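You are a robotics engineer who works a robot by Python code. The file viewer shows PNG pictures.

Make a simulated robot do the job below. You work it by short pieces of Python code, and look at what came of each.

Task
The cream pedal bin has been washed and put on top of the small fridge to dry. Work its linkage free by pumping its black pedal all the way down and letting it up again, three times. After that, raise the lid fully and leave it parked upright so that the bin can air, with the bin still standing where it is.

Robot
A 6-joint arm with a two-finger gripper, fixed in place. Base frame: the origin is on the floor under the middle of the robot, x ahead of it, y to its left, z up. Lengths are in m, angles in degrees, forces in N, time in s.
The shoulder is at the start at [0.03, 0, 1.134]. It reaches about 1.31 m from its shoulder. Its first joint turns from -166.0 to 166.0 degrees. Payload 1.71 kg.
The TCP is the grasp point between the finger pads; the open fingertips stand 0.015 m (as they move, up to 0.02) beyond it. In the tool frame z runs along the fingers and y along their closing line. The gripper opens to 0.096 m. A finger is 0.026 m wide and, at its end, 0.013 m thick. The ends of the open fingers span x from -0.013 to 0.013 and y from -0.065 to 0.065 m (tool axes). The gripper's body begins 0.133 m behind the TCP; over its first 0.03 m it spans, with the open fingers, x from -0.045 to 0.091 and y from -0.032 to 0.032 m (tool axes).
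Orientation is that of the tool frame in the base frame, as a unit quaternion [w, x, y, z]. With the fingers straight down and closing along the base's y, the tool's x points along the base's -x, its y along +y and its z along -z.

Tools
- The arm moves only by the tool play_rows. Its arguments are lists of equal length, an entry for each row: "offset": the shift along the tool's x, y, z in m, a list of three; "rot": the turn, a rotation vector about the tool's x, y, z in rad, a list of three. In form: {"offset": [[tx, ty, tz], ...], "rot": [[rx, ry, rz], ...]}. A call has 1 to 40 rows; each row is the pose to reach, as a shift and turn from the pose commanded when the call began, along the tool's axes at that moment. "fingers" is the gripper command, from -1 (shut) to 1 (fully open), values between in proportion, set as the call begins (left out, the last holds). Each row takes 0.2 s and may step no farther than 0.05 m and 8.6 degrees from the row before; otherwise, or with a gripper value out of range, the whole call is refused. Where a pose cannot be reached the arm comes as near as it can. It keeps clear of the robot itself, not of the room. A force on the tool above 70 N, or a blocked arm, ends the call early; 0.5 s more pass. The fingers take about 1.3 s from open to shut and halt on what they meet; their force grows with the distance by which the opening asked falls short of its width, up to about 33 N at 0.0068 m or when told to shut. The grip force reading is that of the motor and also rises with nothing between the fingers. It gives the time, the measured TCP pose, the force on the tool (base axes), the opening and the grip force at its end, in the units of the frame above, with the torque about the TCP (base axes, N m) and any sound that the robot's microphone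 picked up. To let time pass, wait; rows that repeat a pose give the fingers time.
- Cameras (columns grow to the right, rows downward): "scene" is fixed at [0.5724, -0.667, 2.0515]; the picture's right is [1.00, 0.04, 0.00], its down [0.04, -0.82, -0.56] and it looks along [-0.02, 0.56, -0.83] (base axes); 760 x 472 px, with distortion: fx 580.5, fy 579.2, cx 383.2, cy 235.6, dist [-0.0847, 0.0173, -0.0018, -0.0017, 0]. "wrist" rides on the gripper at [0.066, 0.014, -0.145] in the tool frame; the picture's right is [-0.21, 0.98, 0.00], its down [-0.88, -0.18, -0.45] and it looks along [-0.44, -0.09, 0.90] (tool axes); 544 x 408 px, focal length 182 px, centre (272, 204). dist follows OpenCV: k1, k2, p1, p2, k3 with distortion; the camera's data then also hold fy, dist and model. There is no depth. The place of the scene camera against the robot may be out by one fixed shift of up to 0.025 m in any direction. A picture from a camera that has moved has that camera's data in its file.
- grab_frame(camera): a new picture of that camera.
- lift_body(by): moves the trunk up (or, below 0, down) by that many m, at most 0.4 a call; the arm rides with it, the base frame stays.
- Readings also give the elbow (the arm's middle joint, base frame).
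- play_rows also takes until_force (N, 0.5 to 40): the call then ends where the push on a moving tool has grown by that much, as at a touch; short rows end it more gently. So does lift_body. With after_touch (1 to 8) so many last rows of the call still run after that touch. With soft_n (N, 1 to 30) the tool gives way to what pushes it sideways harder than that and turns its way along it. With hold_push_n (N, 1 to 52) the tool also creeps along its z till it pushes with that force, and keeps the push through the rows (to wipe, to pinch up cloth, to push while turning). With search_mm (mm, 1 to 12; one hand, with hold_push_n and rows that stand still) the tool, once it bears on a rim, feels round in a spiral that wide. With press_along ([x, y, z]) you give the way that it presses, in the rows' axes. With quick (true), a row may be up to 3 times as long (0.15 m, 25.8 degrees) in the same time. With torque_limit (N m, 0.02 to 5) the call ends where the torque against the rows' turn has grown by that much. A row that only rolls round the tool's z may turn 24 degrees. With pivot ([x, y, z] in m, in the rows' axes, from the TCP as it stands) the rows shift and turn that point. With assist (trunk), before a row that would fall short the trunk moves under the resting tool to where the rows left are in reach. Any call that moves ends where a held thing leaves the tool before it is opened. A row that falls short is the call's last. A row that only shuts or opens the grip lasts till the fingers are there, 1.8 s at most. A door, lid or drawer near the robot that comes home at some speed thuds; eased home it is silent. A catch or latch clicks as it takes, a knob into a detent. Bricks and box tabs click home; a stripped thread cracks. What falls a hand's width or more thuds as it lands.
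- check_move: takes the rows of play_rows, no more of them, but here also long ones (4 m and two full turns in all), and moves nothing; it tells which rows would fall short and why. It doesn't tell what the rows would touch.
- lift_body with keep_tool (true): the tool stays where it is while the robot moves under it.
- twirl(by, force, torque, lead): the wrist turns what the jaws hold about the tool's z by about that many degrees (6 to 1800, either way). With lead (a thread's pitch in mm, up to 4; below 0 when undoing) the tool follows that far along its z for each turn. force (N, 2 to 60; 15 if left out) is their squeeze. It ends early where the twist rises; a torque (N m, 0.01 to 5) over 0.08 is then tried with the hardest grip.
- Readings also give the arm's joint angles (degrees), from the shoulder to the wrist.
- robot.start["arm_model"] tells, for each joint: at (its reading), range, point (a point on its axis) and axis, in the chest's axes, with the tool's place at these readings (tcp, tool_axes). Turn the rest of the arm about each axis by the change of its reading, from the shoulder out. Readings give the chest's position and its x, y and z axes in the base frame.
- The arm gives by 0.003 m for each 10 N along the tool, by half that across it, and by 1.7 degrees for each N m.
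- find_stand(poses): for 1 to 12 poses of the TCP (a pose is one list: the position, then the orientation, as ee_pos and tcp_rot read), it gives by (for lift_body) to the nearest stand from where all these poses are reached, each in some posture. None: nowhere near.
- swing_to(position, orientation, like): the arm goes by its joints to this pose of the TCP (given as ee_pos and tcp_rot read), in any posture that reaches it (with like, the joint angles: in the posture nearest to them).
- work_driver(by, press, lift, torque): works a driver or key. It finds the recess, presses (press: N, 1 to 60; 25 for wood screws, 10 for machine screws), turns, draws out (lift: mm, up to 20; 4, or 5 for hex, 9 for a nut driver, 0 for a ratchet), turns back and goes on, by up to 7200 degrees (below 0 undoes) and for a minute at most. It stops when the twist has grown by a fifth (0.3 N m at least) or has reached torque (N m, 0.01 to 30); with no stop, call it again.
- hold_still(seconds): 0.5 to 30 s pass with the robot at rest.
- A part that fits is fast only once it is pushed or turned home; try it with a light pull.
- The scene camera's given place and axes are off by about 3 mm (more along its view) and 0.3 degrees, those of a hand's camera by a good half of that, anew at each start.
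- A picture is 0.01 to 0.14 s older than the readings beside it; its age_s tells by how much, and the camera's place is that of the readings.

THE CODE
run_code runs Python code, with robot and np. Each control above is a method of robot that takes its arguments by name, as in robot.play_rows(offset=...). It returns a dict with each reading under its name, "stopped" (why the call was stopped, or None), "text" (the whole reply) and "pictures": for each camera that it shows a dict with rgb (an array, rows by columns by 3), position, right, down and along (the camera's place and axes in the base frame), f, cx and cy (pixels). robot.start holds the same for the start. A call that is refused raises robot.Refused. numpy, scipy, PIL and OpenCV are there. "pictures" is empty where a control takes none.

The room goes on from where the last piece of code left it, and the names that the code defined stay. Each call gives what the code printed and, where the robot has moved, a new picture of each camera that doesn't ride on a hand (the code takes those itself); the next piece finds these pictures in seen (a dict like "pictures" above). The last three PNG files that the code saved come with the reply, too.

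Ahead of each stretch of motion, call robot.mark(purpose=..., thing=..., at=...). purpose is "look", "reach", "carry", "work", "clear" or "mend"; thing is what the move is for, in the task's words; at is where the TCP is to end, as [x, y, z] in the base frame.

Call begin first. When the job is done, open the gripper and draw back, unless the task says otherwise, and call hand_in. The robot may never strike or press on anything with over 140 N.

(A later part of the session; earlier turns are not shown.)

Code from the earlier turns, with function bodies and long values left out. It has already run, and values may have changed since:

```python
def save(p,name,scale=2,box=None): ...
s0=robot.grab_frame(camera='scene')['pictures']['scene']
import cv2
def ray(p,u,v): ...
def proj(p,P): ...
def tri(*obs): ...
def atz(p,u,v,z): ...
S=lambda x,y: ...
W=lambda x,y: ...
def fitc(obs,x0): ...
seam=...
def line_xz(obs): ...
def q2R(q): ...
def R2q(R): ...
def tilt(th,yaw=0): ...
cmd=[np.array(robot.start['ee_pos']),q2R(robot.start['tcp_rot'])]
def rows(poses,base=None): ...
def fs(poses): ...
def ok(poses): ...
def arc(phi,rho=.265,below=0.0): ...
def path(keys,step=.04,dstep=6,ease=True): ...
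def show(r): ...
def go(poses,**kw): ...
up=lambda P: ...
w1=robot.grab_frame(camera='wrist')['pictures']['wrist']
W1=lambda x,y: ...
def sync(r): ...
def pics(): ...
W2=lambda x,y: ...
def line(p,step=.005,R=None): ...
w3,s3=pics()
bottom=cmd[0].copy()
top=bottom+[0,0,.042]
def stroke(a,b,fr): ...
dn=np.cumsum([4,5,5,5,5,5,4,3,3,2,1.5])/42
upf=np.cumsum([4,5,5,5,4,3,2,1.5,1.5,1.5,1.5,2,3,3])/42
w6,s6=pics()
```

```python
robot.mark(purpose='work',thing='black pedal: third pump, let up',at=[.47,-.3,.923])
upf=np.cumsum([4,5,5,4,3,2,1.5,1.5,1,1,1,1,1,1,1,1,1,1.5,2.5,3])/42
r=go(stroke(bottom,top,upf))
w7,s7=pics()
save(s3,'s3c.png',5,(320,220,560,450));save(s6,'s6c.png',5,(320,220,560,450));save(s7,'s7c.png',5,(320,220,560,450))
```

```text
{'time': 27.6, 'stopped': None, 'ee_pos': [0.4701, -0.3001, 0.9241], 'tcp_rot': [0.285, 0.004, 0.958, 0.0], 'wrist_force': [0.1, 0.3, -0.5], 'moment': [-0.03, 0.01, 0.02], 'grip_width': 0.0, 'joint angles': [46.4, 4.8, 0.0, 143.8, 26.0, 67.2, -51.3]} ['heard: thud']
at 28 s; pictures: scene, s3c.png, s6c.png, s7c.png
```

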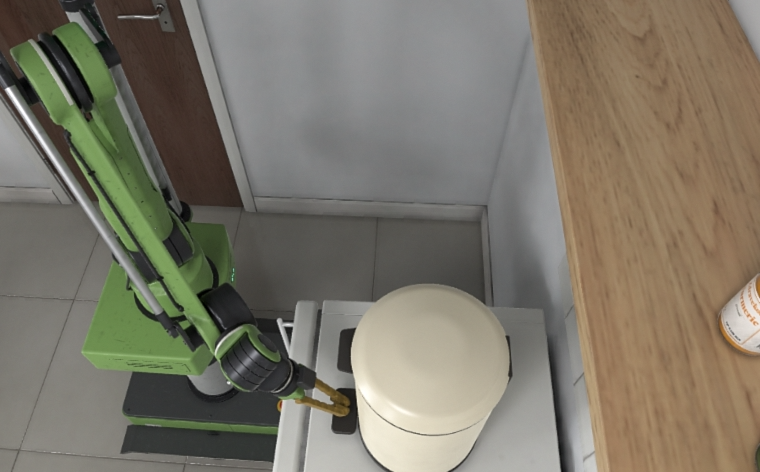

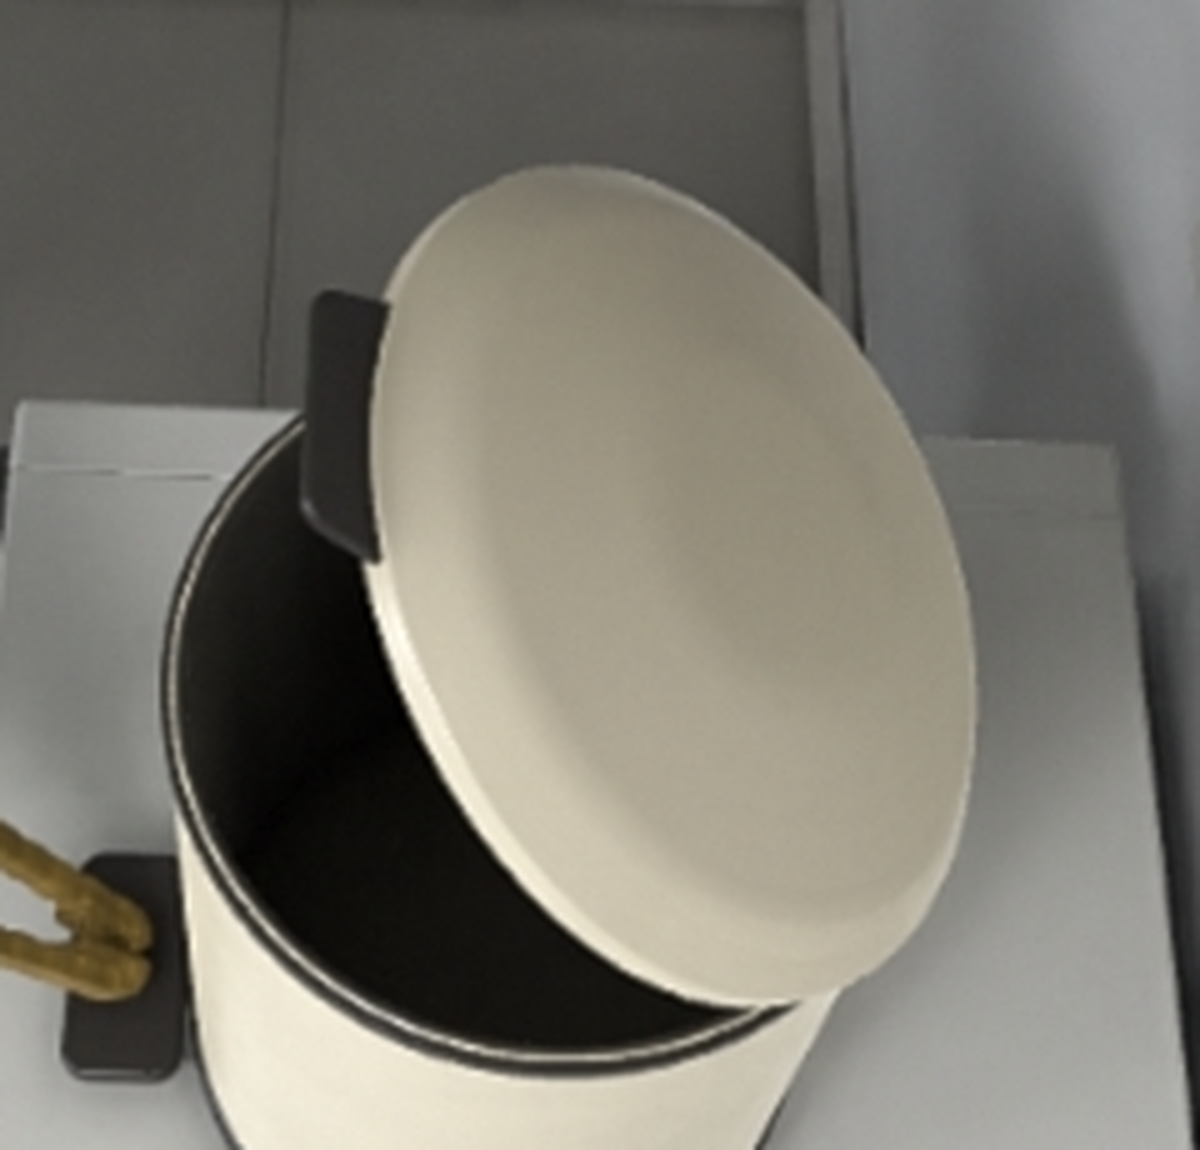

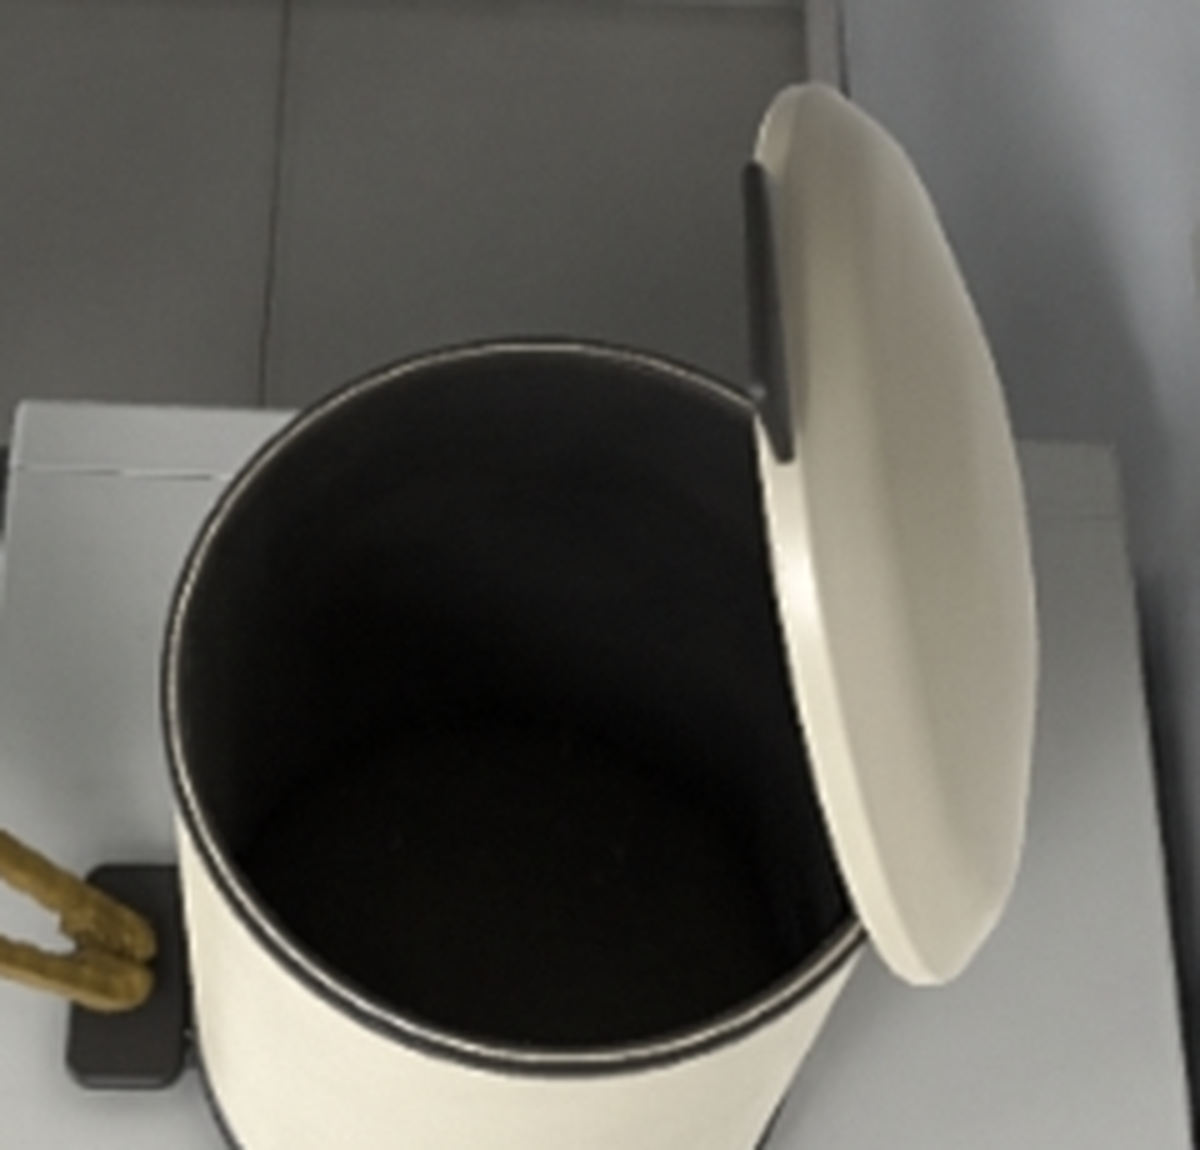

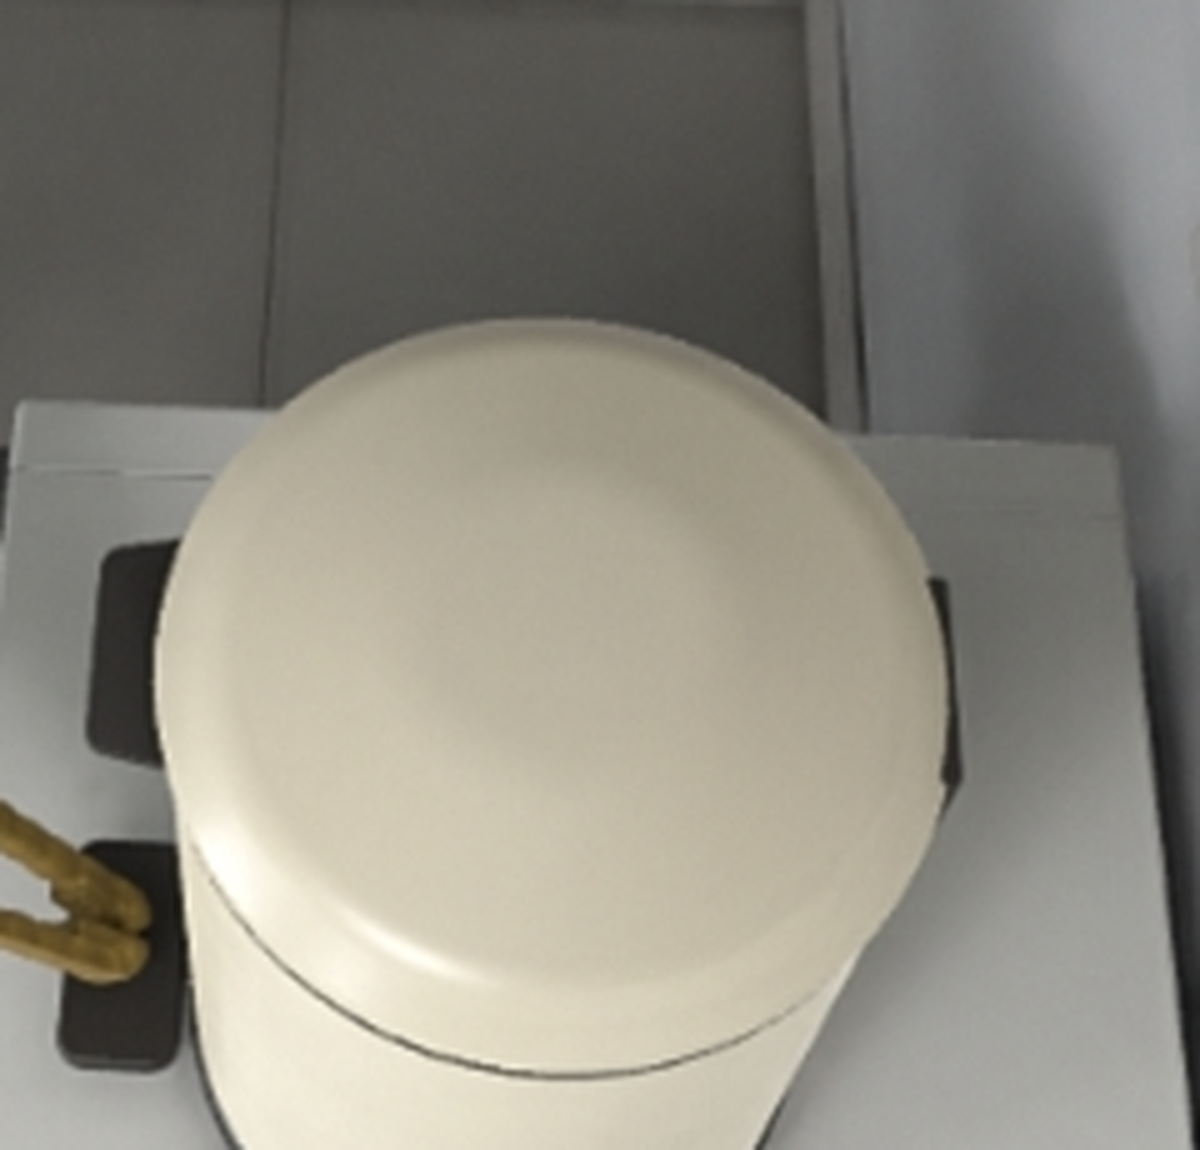

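```python
for P,o in (([.452,-.2548,.892],S(300,512)),([.4517,-.3453,.892],S(283,690)),([.4002,-.0287,.85],S(255,160))):
    p,d=ray(*o);v=np.array(P)-p;print((v-d*(v@d)).round(4))
sc=dict(s0);sc['position']=s0['position']+[-.001,.007,.002]
def aty(p,u,v,y):
    o,r=ray(p,u,v);return o+r*(y-o[1])/r[1]
C5=lambda x,y:(sc,320+x/5-.5,220+y/5-.5)
T=[aty(*C5(*q),-.300) for q in ((93,648),(313,403),(756,277))]
print(np.round(T,4))
seam2=[(sc,)+o[1:] if o[0] is s0 else o for o in seam]+[(w1,200+x/7-.5,160+y/7-.5) for x,y in ((900,590),(1000,620),(1060,660))]
print(fitc(seam2,[.6,-.3,1.2,.12]))
print('hinge block',aty(*C5(953,680),-.3))
print('tab w1',line_xz([(w1,200+520/7-.5,160+598/7-.5),C5(93,648)]))
for hx in (.75,.755,.76,.765):
  for hz in (1.19,1.195,1.2): print(hx,hz,[np.hypot(t[0]-hx,t[2]-hz).round(4) for t in T])
```

```text
[-0.0022  0.0042  0.0017]
[-0.0021  0.006   0.0019]
[-0.0044  0.0032  0.0023]
[[ 0.4854 -0.3     1.207 ]
 [ 0.5545 -0.3     1.3758]
 [ 0.6619 -0.3     1.4489]]
(array([ 0.6278, -0.3009,  1.1932,  0.1236]), array([-0.0012, -0.0009, -0.0008, -0.0002,  0.0003,  0.0003,  0.0013,
        0.0016,  0.0022,  0.0001, -0.0016, -0.0003,  0.0003, -0.0001,
       -0.0009]))
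hinge block [ 0.75426249 -0.3         1.20663433]
tab w1 [0.485 1.205]
0.75 1.19 [np.float64(0.2652), np.float64(0.2698), np.float64(0.2735)]
0.75 1.195 [np.float64(0.2649), np.float64(0.2663), np.float64(0.2687)]
0.75 1.2 [np.float64(0.2647), np.float64(0.263), np.float64(0.264)]
0.755 1.19 [np.float64(0.2702), np.float64(0.2734), np.float64(0.2751)]
0.755 1.195 [np.float64(0.2699), np.float64(0.27), np.float64(0.2704)]
0.755 1.2 [np.float64(0.2697), np.float64(0.2667), np.float64(0.2657)]
0.76 1.19 [np.float64(0.2752), np.float64(0.2771), np.float64(0.2768)]
0.76 1.195 [np.float64(0.2749), np.float64(0.2738), np.float64(0.2722)]
0.76 1.2 [np.float64(0.2747), np.float64(0.2705), np.float64(0.2675)]
0.765 1.19 [np.float64(0.2801), np.float64(0.2808), np.float64(0.2787)]
0.765 1.195 [np.float64(0.2799), np.float64(0.2775), np.float64(0.274)]
0.765 1.2 [np.float64(0.2797), np.float64(0.2743), np.float64(0.2694)]
at 28 s; pictures: none, as the robot has not moved
```

```python
sync(r)
H=np.array([.755,-.300,1.195])
def lidpose(phi,yaw,rho=.263):
    R=tilt(90,yaw);c=arc(phi,rho,.001)
    return (c-R.apply([-.006,-.005,.013]),R)
for yaw in (15,20,25):
    pre=lidpose(0,yaw)[0]+[-.003,0,-.02]
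    D=path([list(cmd[0])+[33,0],[.455,-.308,1.03,58,yaw*.8],list(pre)+[90,yaw]])
    E=[lidpose(f,yaw) for f in range(0,106,5)]
    print(yaw,pre.round(4),len(D),ok(D+E))
```

```text
15 [ 0.4751 -0.2985  1.168 ] 12 every row is in reach
20 [ 0.4751 -0.2997  1.168 ] 13 every row is in reach
25 [ 0.4751 -0.301   1.168 ] 13 every row is in reach
at 28 s; pictures: scene
```

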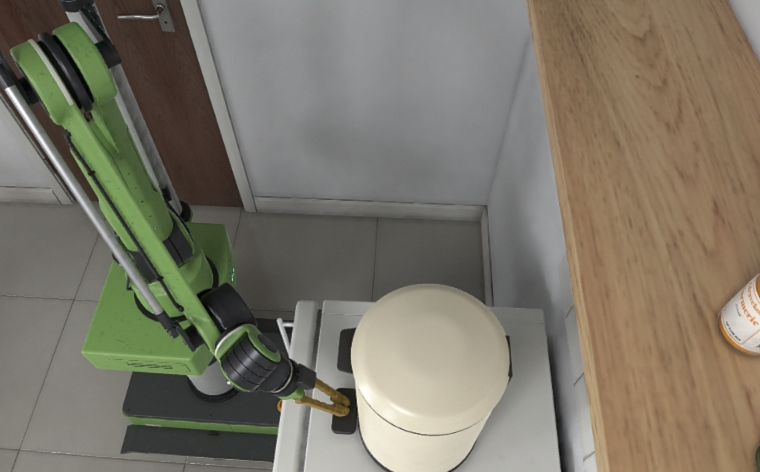

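```python
yaw=18
pre=lidpose(0,yaw)[0]+[-.006,0,-.018]
D=path([list(cmd[0])+[33,0],[.457,-.306,1.03,58,yaw*.8],list(pre)+[90,yaw]])
t=ok(D);print(t)
if 'every' in t:
    robot.mark(purpose='reach',thing="lid of the bin, under its front tab",at=pre.tolist())
    r=go(D)
    w8,s8=pics();save(w8,'w8.png',2.5);save(s8,'s8c.png',8,(280,300,420,420))
```

```text
every row is in reach
{'time': 30.7, 'stopped': None, 'ee_pos': [0.4726, -0.299, 1.1692], 'tcp_rot': [0.698, -0.11, 0.699, 0.112], 'wrist_force': [0.9, 1.0, 0.2], 'moment': [-0.02, 0.0, 0.01], 'grip_width': 0.0, 'joint angles': [63.9, 1.0, 0.0, 137.5, 90.8, 82.0, -90.2]} []
at 31 s; pictures: scene, w8.png, s8c.png
```

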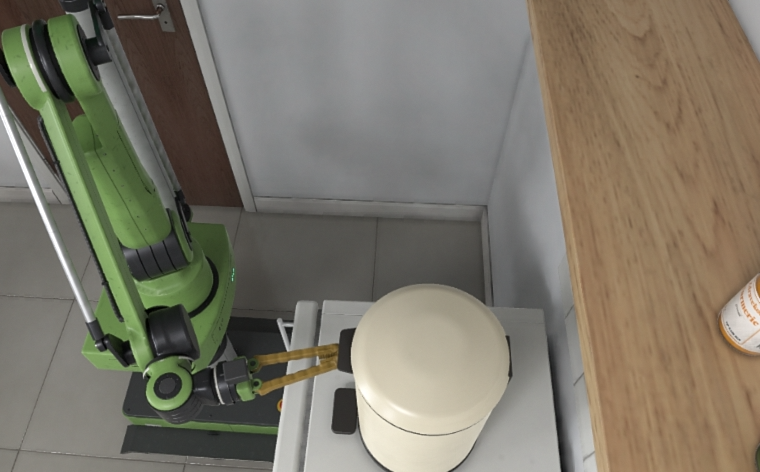

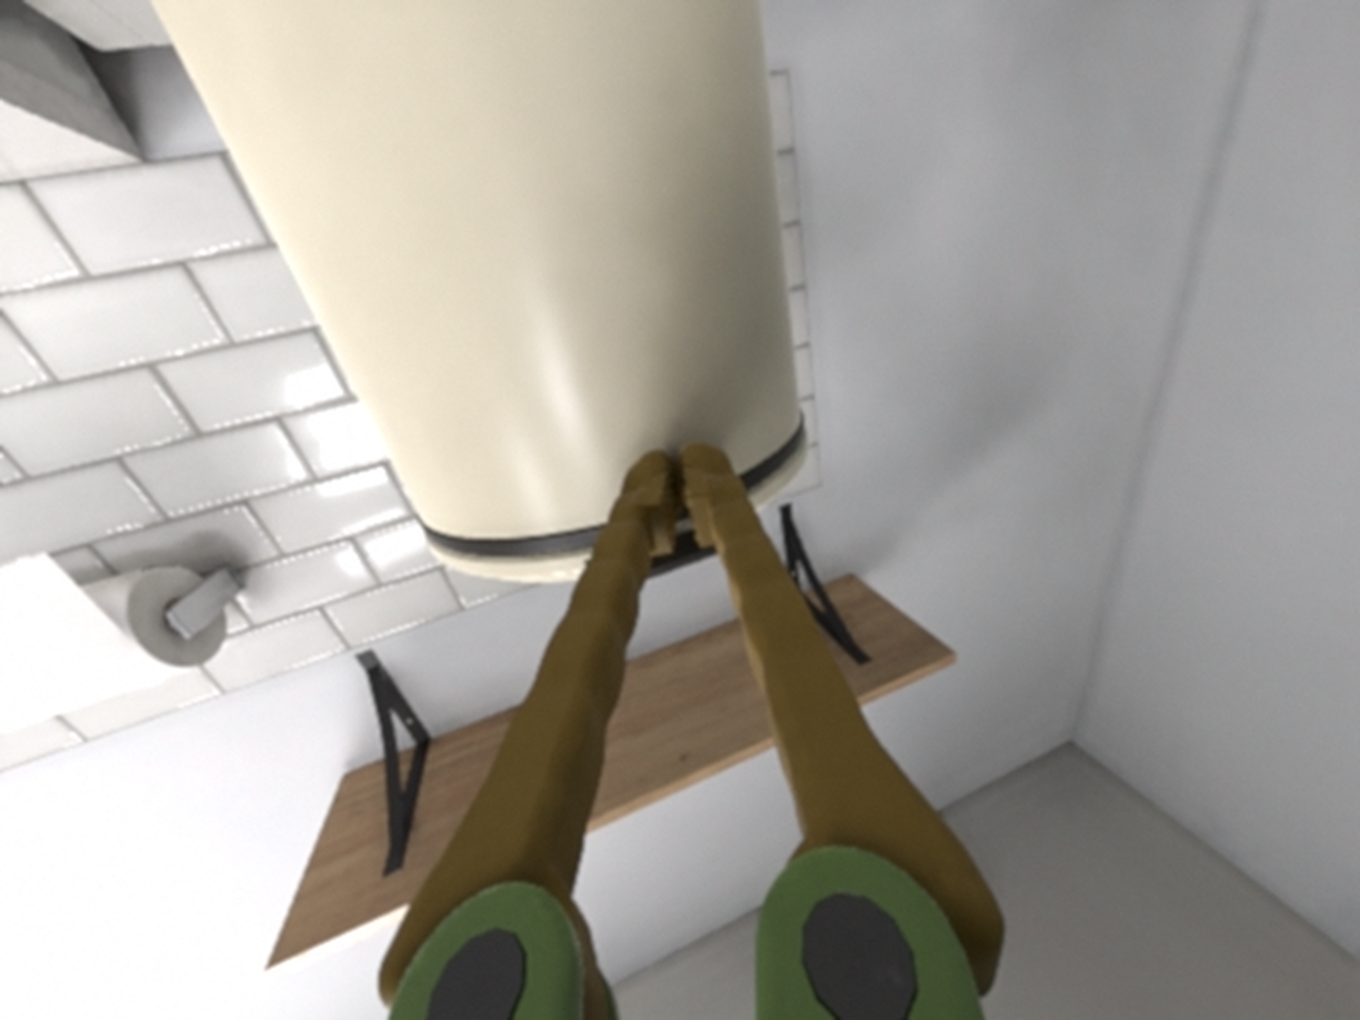

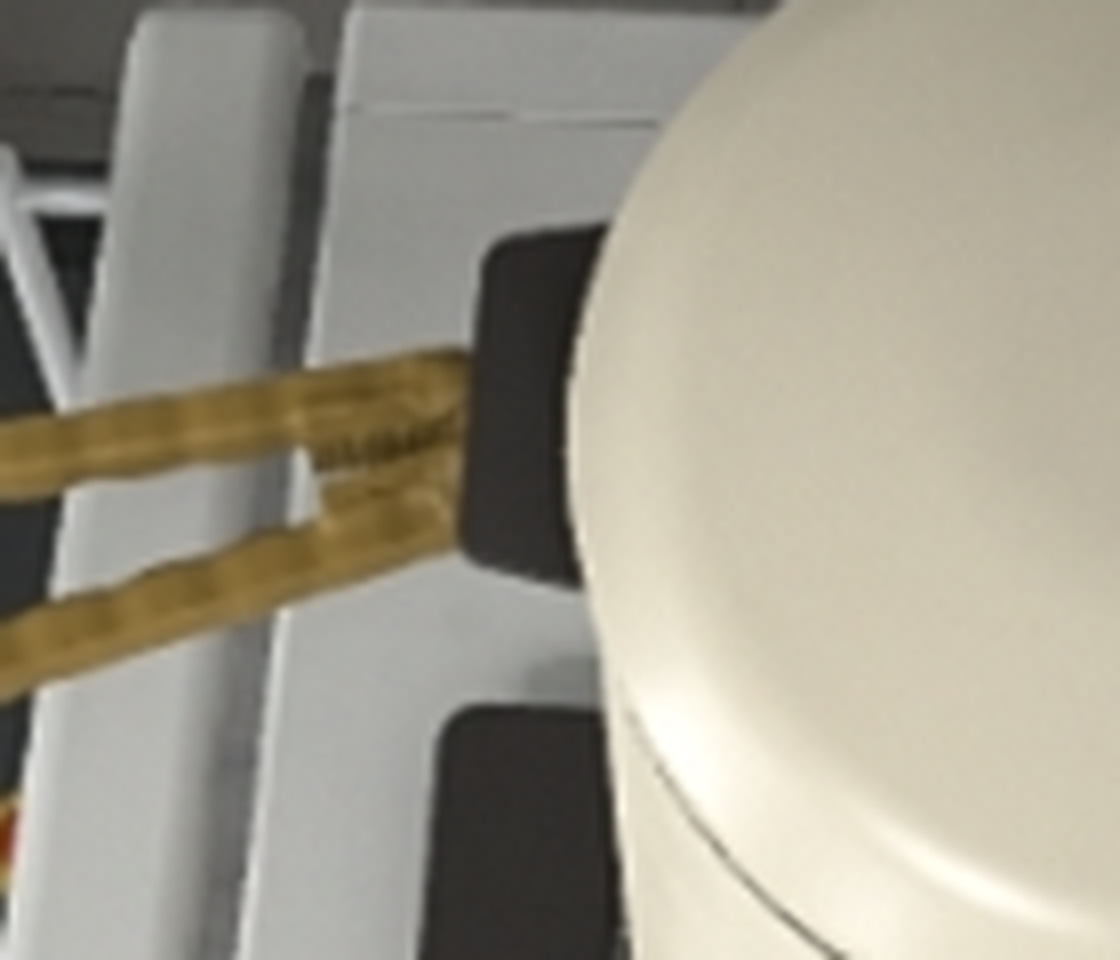

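```python
save(w8,'w8c.png',10,(220,160,330,250))
W8=lambda x,y:(w8,x/2.5-.5,y/2.5-.5)
print('tab front',line_xz([W8(683,565),C5(93,648)]))
seam3=seam2+[W8(500,557),W8(570,551),W8(770,475),W8(450,548)]
print(fitc(seam3,[.6,-.3,1.2,.12]))
print('lid front',aty(*C5(155,655),-.3))
```

```text
tab front [0.485 1.203]
(array([ 0.6278, -0.301 ,  1.1932,  0.1235]), array([-0.0012, -0.0009, -0.0008, -0.0002,  0.0003,  0.0003,  0.0013,
        0.0016,  0.0023,  0.0002, -0.0016, -0.0002,  0.0003, -0.0001,
       -0.0008,  0.0006,  0.0008, -0.0009, -0.0009]))
lid front [ 0.504638   -0.3         1.20350555]
at 31 s; pictures: w8c.png
```

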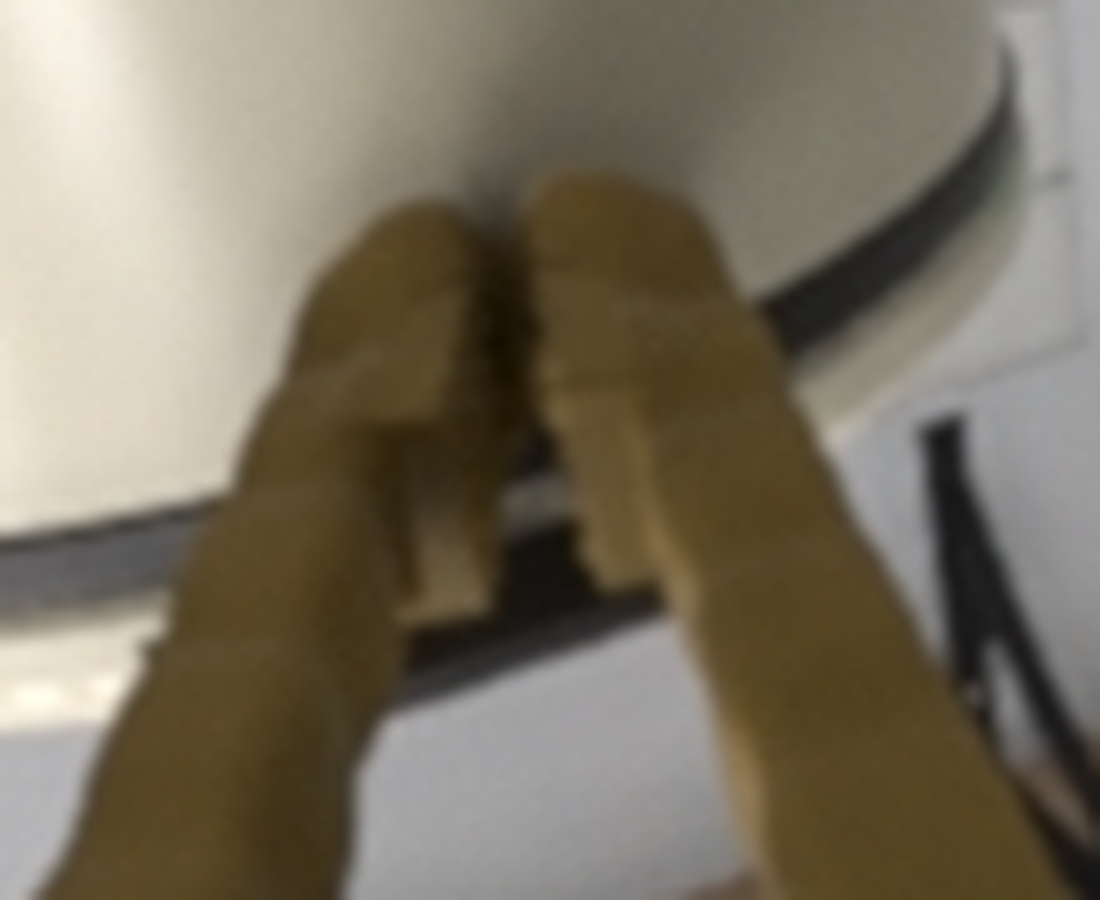

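```python
cmd[0]=(cmd[0]+np.array(r['ee_pos']))/2
robot.mark(purpose='work',thing='lid of the bin: raise it fully',at=lidpose(95,yaw)[0].tolist())
p0=lidpose(0,yaw,.2625)
E=[(p0[0]+[-.003,0,-.013],p0[1]),(p0[0]+[-.0005,0,-.006],p0[1]),p0]+[lidpose(f,yaw,.262) for f in (1.5,3.5,6,9,12.5,16,20,24,28,32,35,37)]
r=go(E)
w9,s9=pics();save(w9,'w9.png',5,(170,120,390,300));save(s9,'s9c.png',6,(280,240,480,420))
```

```text
{'time': 34.1, 'stopped': None, 'ee_pos': [0.5321, -0.2986, 1.3477], 'tcp_rot': [0.698, -0.111, 0.699, 0.112], 'wrist_force': [-0.6, 0.0, 1.6], 'moment': [-0.02, 0.0, -0.02], 'grip_width': 0.0, 'joint angles': [57.4, -10.0, 0.0, 109.4, 90.7, 75.5, -90.3]} []
at 34 s; pictures: scene, w9.png, s9c.png
```

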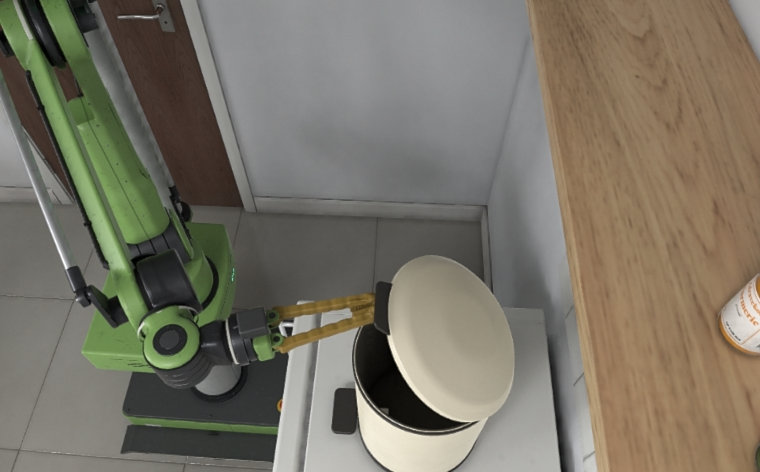

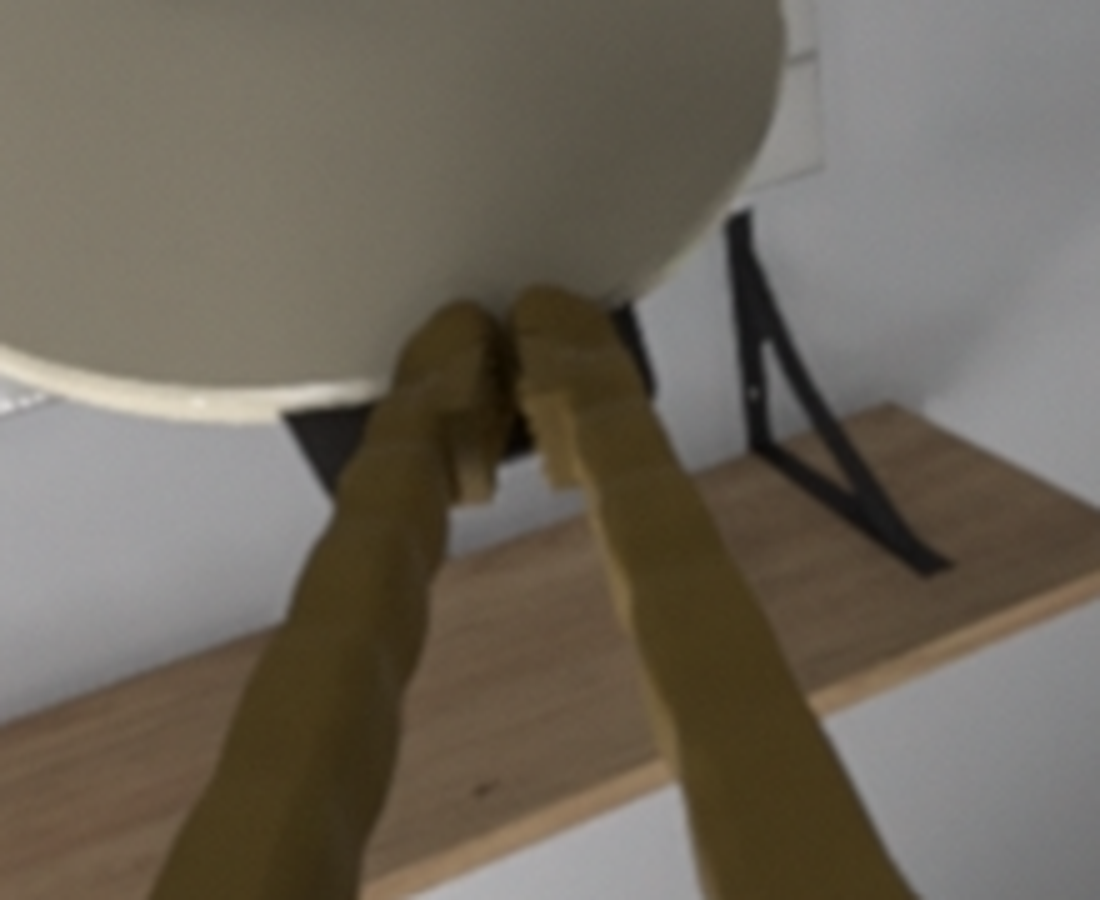

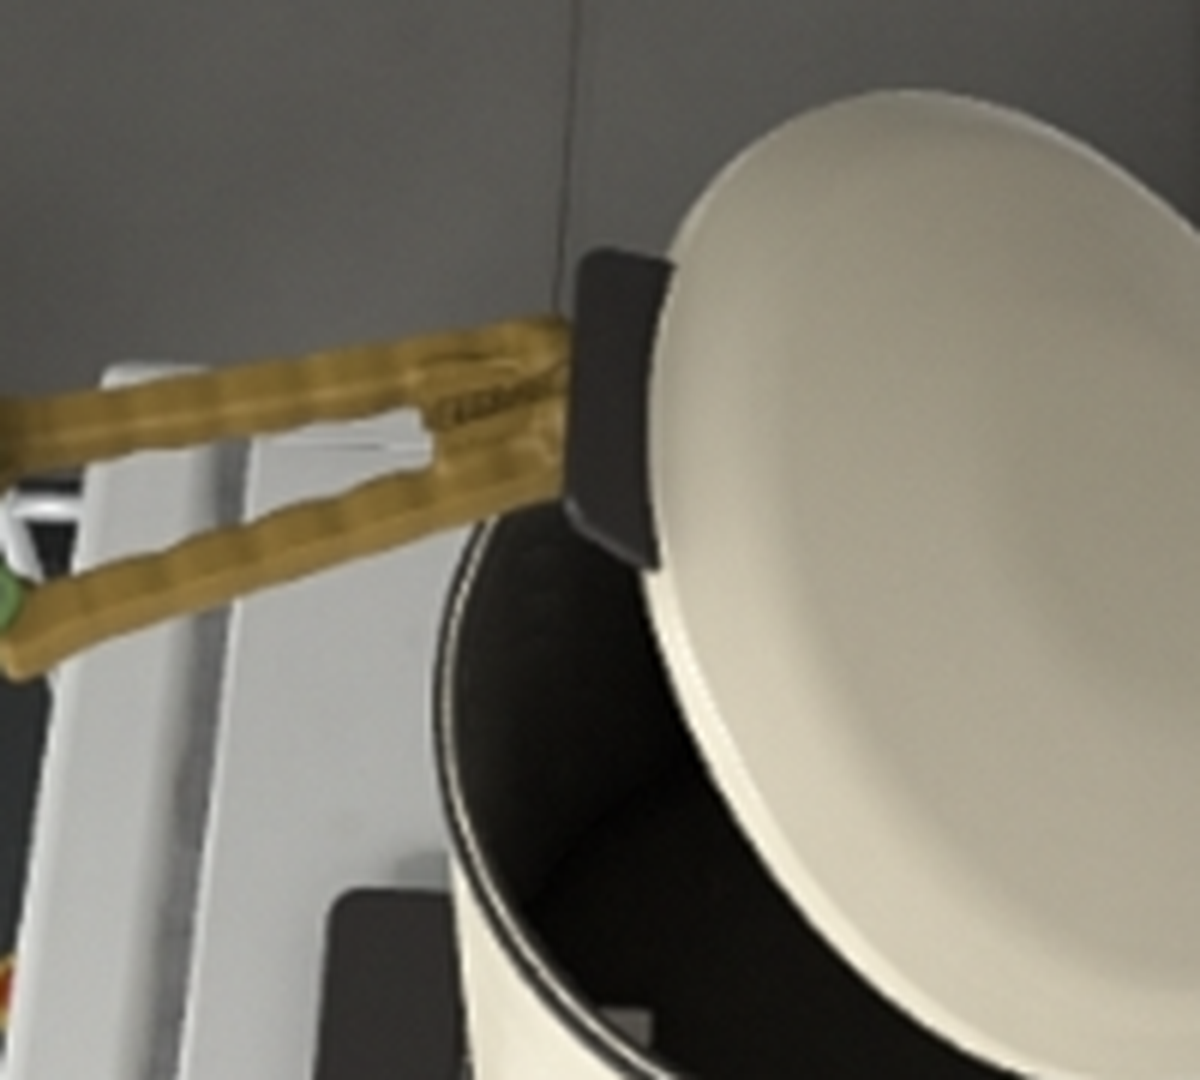

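```python
E=[lidpose(f,yaw,.261) for f in (39,42.5,47,52,57,62,66.5,70.5,74,77,79.5,81.5,83,84)]
r=go(E)
w10,s10=pics();save(w10,'w10.png',2);save(s10,'s10c.png',4,(320,200,640,472))
```

```text
{'time': 37.4, 'stopped': None, 'ee_pos': [0.713, -0.2996, 1.4485], 'tcp_rot': [0.698, -0.111, 0.699, 0.112], 'wrist_force': [-1.0, -0.6, 0.0], 'moment': [-0.02, 0.02, 0.01], 'grip_width': 0.0, 'joint angles': [41.9, 0.9, 0.0, 97.1, 90.9, 60.0, -90.6]} []
at 37 s; pictures: scene, w10.png, s10c.png
```

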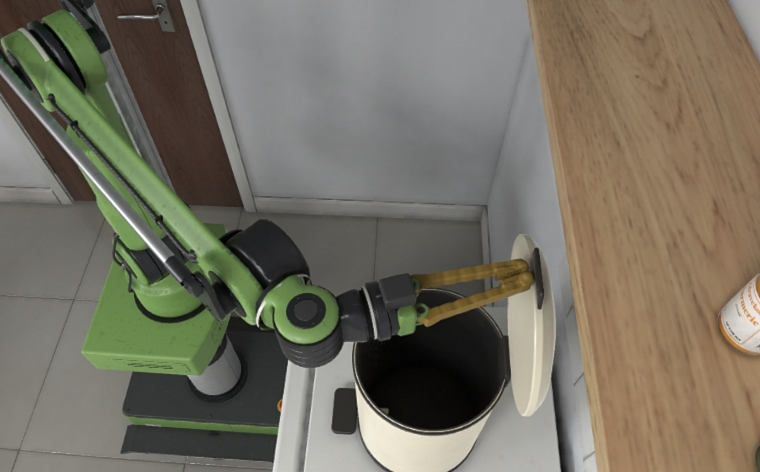

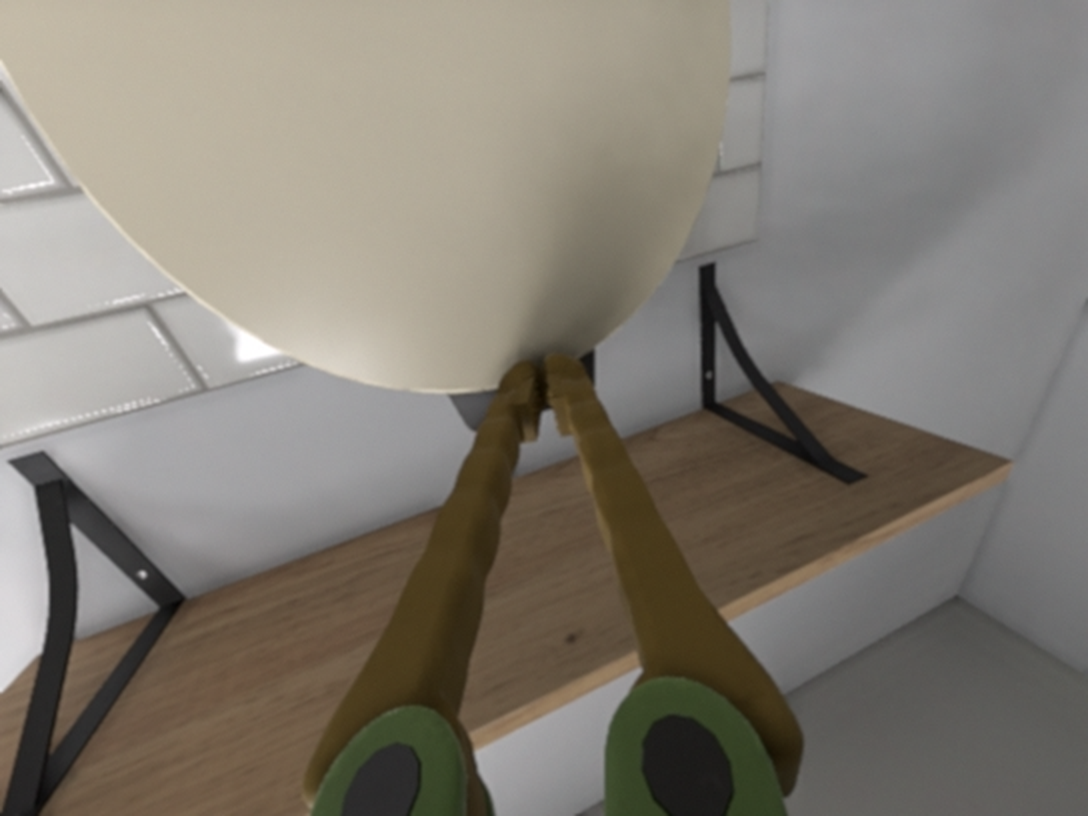

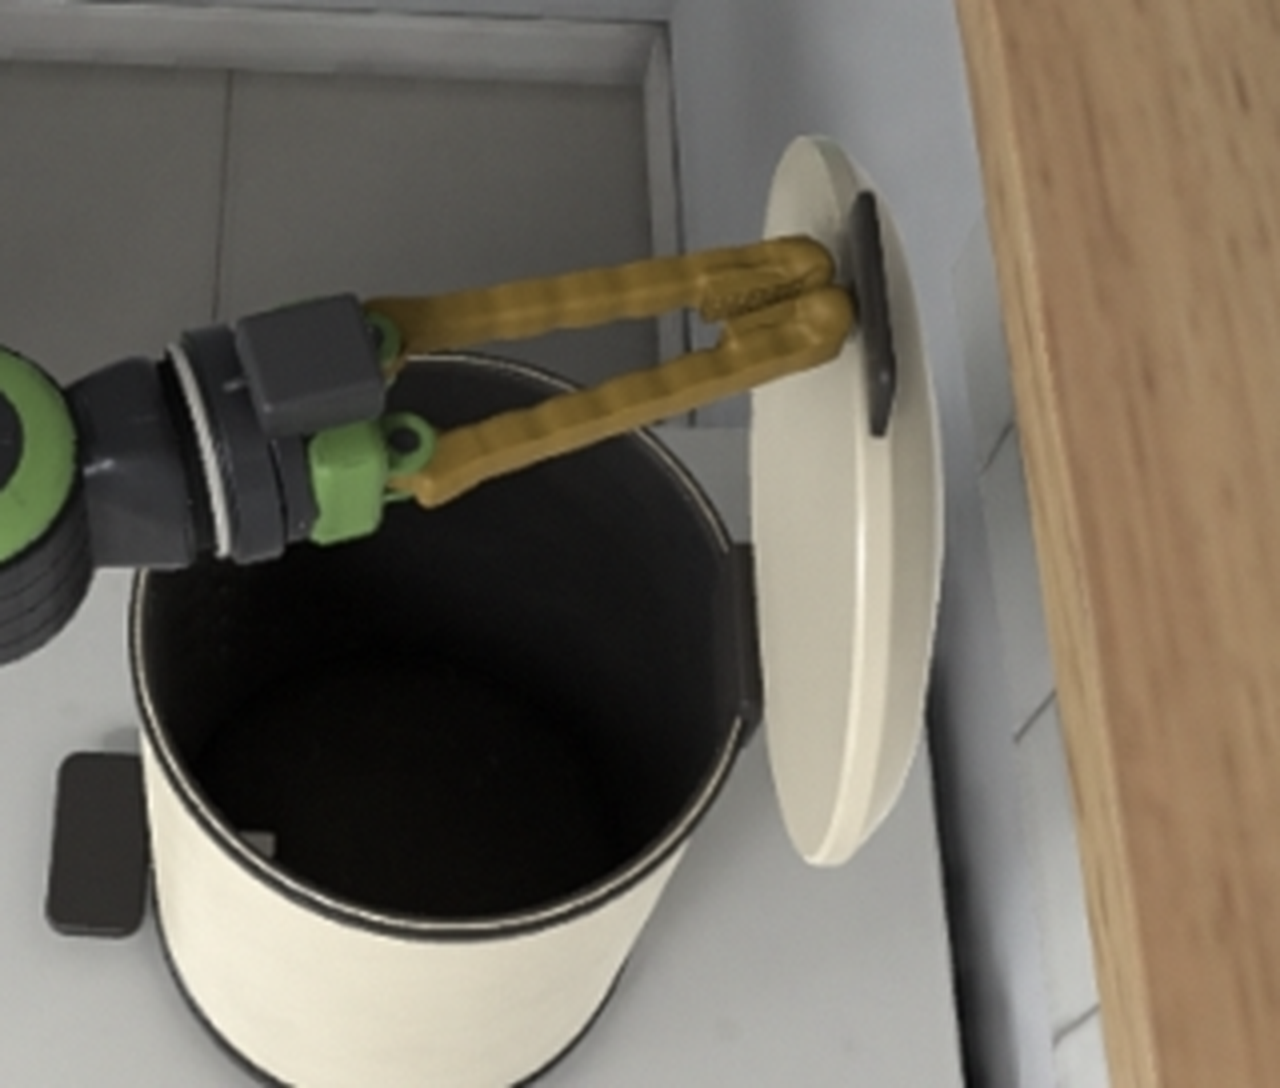

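```python
E=[lidpose(f,yaw,.261) for f in np.arange(85,94.1,1)]
r=go(E,until_force=2)
w11,s11=pics();save(w11,'w11.png',2);save(s11,'s11c.png',4,(320,200,640,472))
```

```text
{'time': 39.8, 'stopped': "stopped in row 10: the force on the tool changed by as much as was asked; the commanded pose now lies on the row's line, as far along as the tool got", 'ee_pos': [0.7502, -0.2996, 1.4513], 'tcp_rot': [0.698, -0.11, 0.699, 0.112], 'wrist_force': [-1.3, -0.2, 1.1], 'moment': [-0.03, -0.02, 0.02], 'grip_width': 0.0, 'joint angles': [39.5, 4.0, 0.0, 96.6, 90.9, 57.6, -90.6]} []
at 40 s; pictures: scene, w11.png, s11c.png
```

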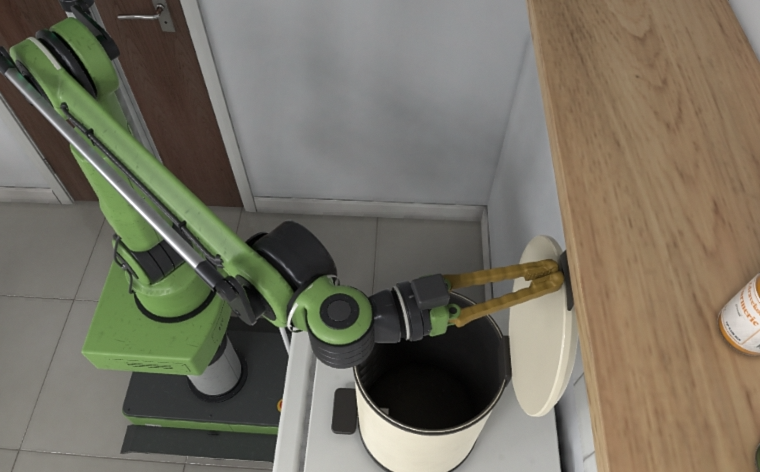

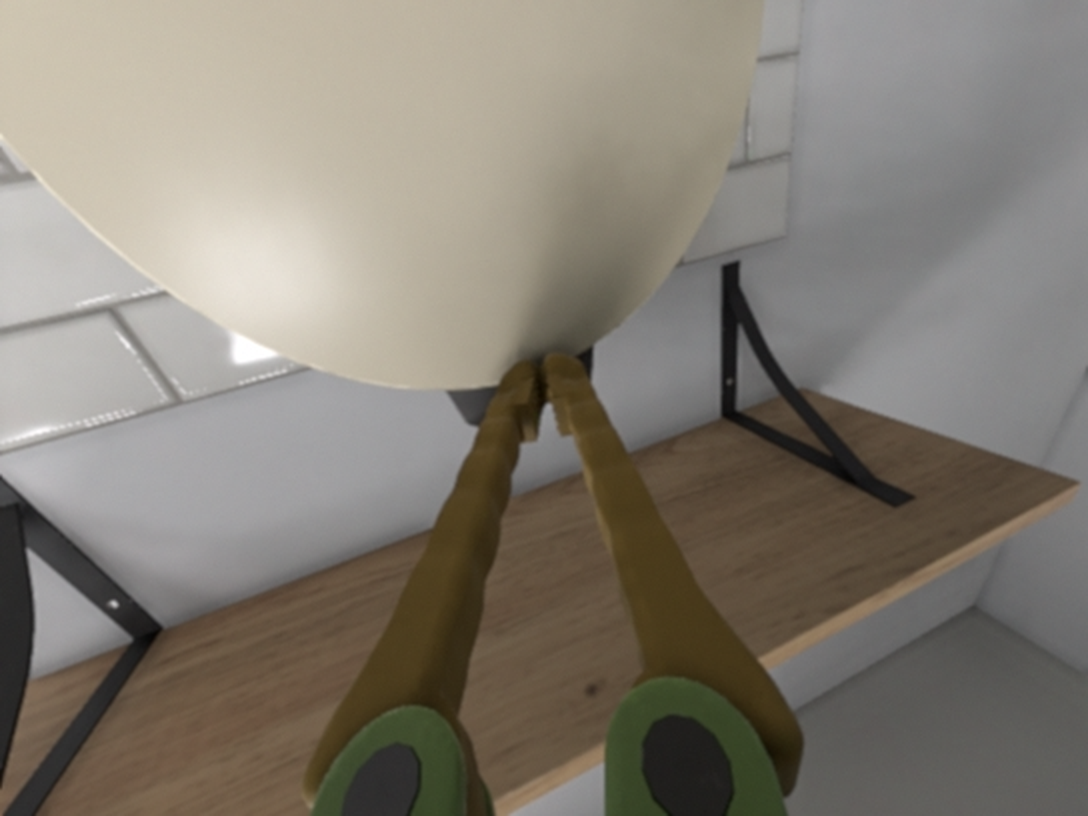

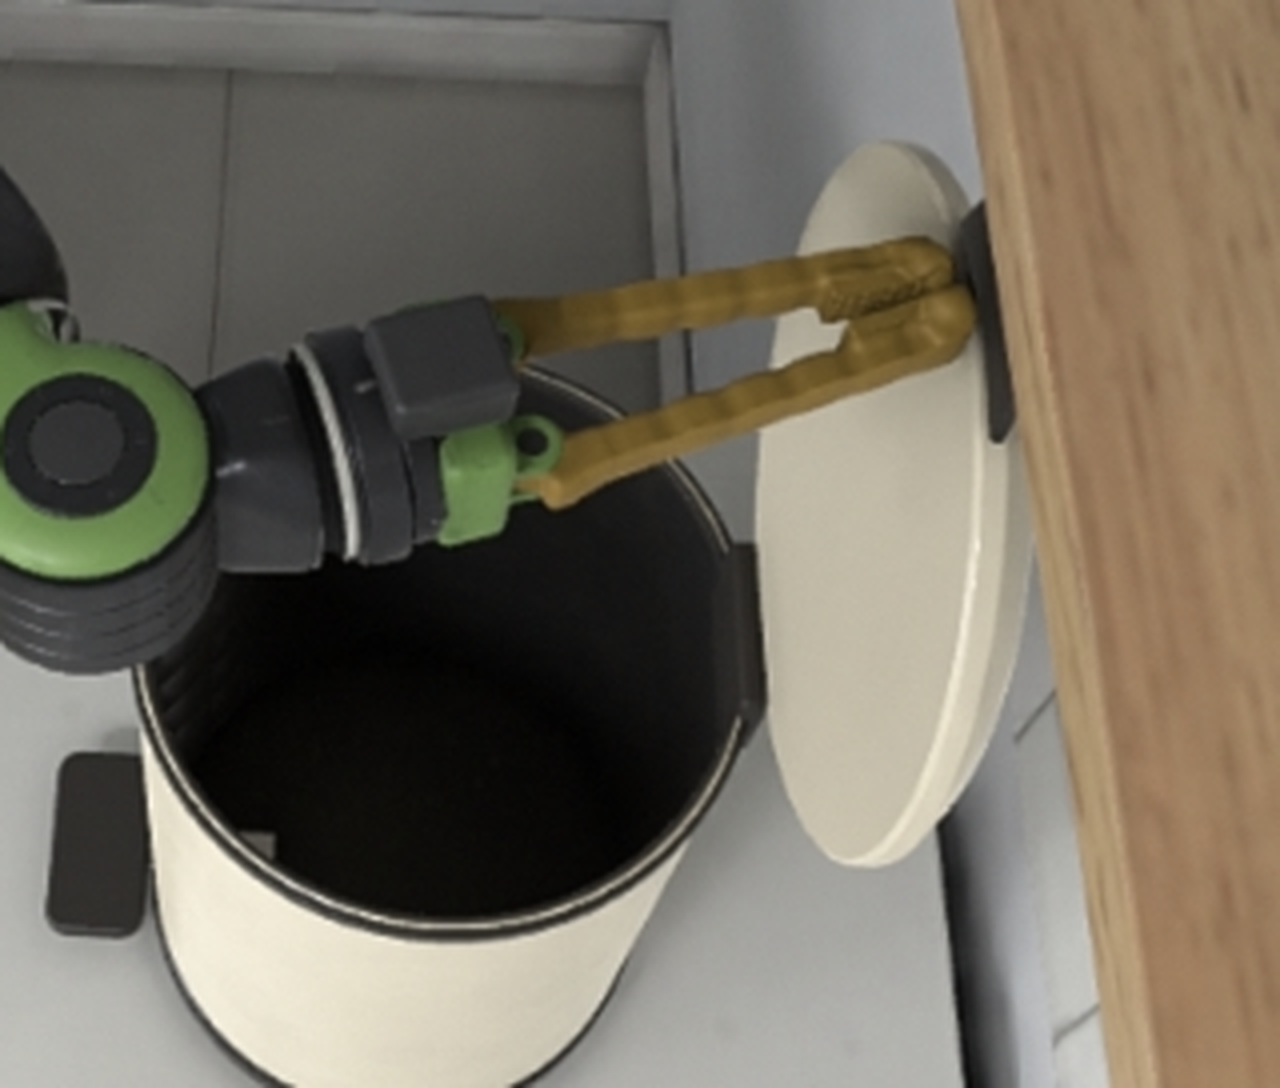

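```python
def shift(a,b,box):
    x0,y0,x1,y1=box
    A_=cv2.cvtColor(a['rgb'],cv2.COLOR_RGB2GRAY).astype(np.float32)[y0:y1,x0:x1];B_=cv2.cvtColor(b['rgb'],cv2.COLOR_RGB2GRAY).astype(np.float32)[y0:y1,x0:x1]
    M=np.eye(2,3,dtype=np.float32);cc,M=cv2.findTransformECC(A_,B_,M,cv2.MOTION_TRANSLATION);return M[:,2].round(2),round(cc,3)
print('rim',shift(s10,s11,(350,385,505,440)),'pedal',shift(s10,s11,(328,385,360,440)),'vs start',shift(s0,s11,(328,385,357,440)),shift(s0,s11,(355,436,490,472)))
h=robot.hold_still(seconds=.5);print(h['text'])
```

```text
rim (array([0.02, 0.01], dtype=float32), 1.0) pedal (array([-0.01, -0.  ], dtype=float32), 1.0) vs start (array([0.  , 0.03], dtype=float32), 1.0) (array([-0.02,  0.01], dtype=float32), 1.0)
time: 40.4
ee_pos: [0.7496, -0.2989, 1.4493]
tcp_rot: [0.698, -0.109, 0.699, 0.112]
wrist_force: [-2.2, 0.5, 1.8]
mean force: [-2.28, 0.94, 1.46]
moment: [0.01, 0.0, -0.02]
grip_width: 0.0
grasp_force: 30.9
joint angles: [39.6, 4.1, 0.0, 96.8, 91.0, 57.7, -90.6]
elbow: [0.0587, -0.0227, 1.5123]
trunk travel left (down, up): [-0.181, 0.209]
chest position: [0.0156, 0.0004, 1.0138]
chest axes: [[0.9999, 0.0, -0.0154], [0.0, 1.0, -0.0001], [0.0154, 0.0001, 0.9999]]
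at 40 s; pictures: scene
```

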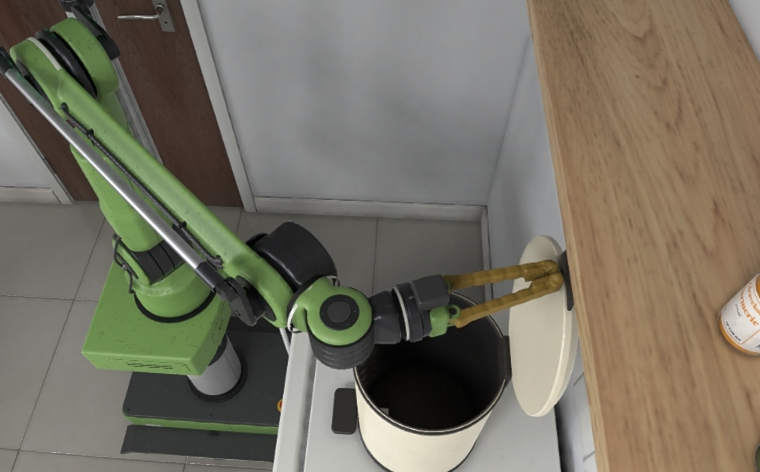

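```python
sync(h)
r=go(line(cmd[0]+[.003,0,0],step=.0015))
w12,s12=pics()
print('rim',shift(s11,s12,(365,400,490,440)),'pedal',shift(s11,s12,(328,385,357,440)),'lid',shift(s11,s12,(515,230,558,256)),'finger',shift(s11,s12,(470,260,560,310)))
```

```text
{'time': 41.2, 'stopped': None, 'ee_pos': [0.7511, -0.299, 1.45], 'tcp_rot': [0.698, -0.111, 0.699, 0.112], 'wrist_force': [-6.2, 0.7, -0.4], 'moment': [-0.01, 0.06, -0.02], 'grip_width': 0.0, 'joint angles': [39.4, 4.2, 0.0, 96.7, 90.9, 57.5, -90.6]} []
rim (array([ 0.67, -0.11], dtype=float32), 1.0) pedal (array([ 0.17, -0.18], dtype=float32), 0.993) lid (array([ 0.98, -0.1 ], dtype=float32), 0.992) finger (array([0.83, 0.76], dtype=float32), 0.996)
at 41 s; pictures: scene
```

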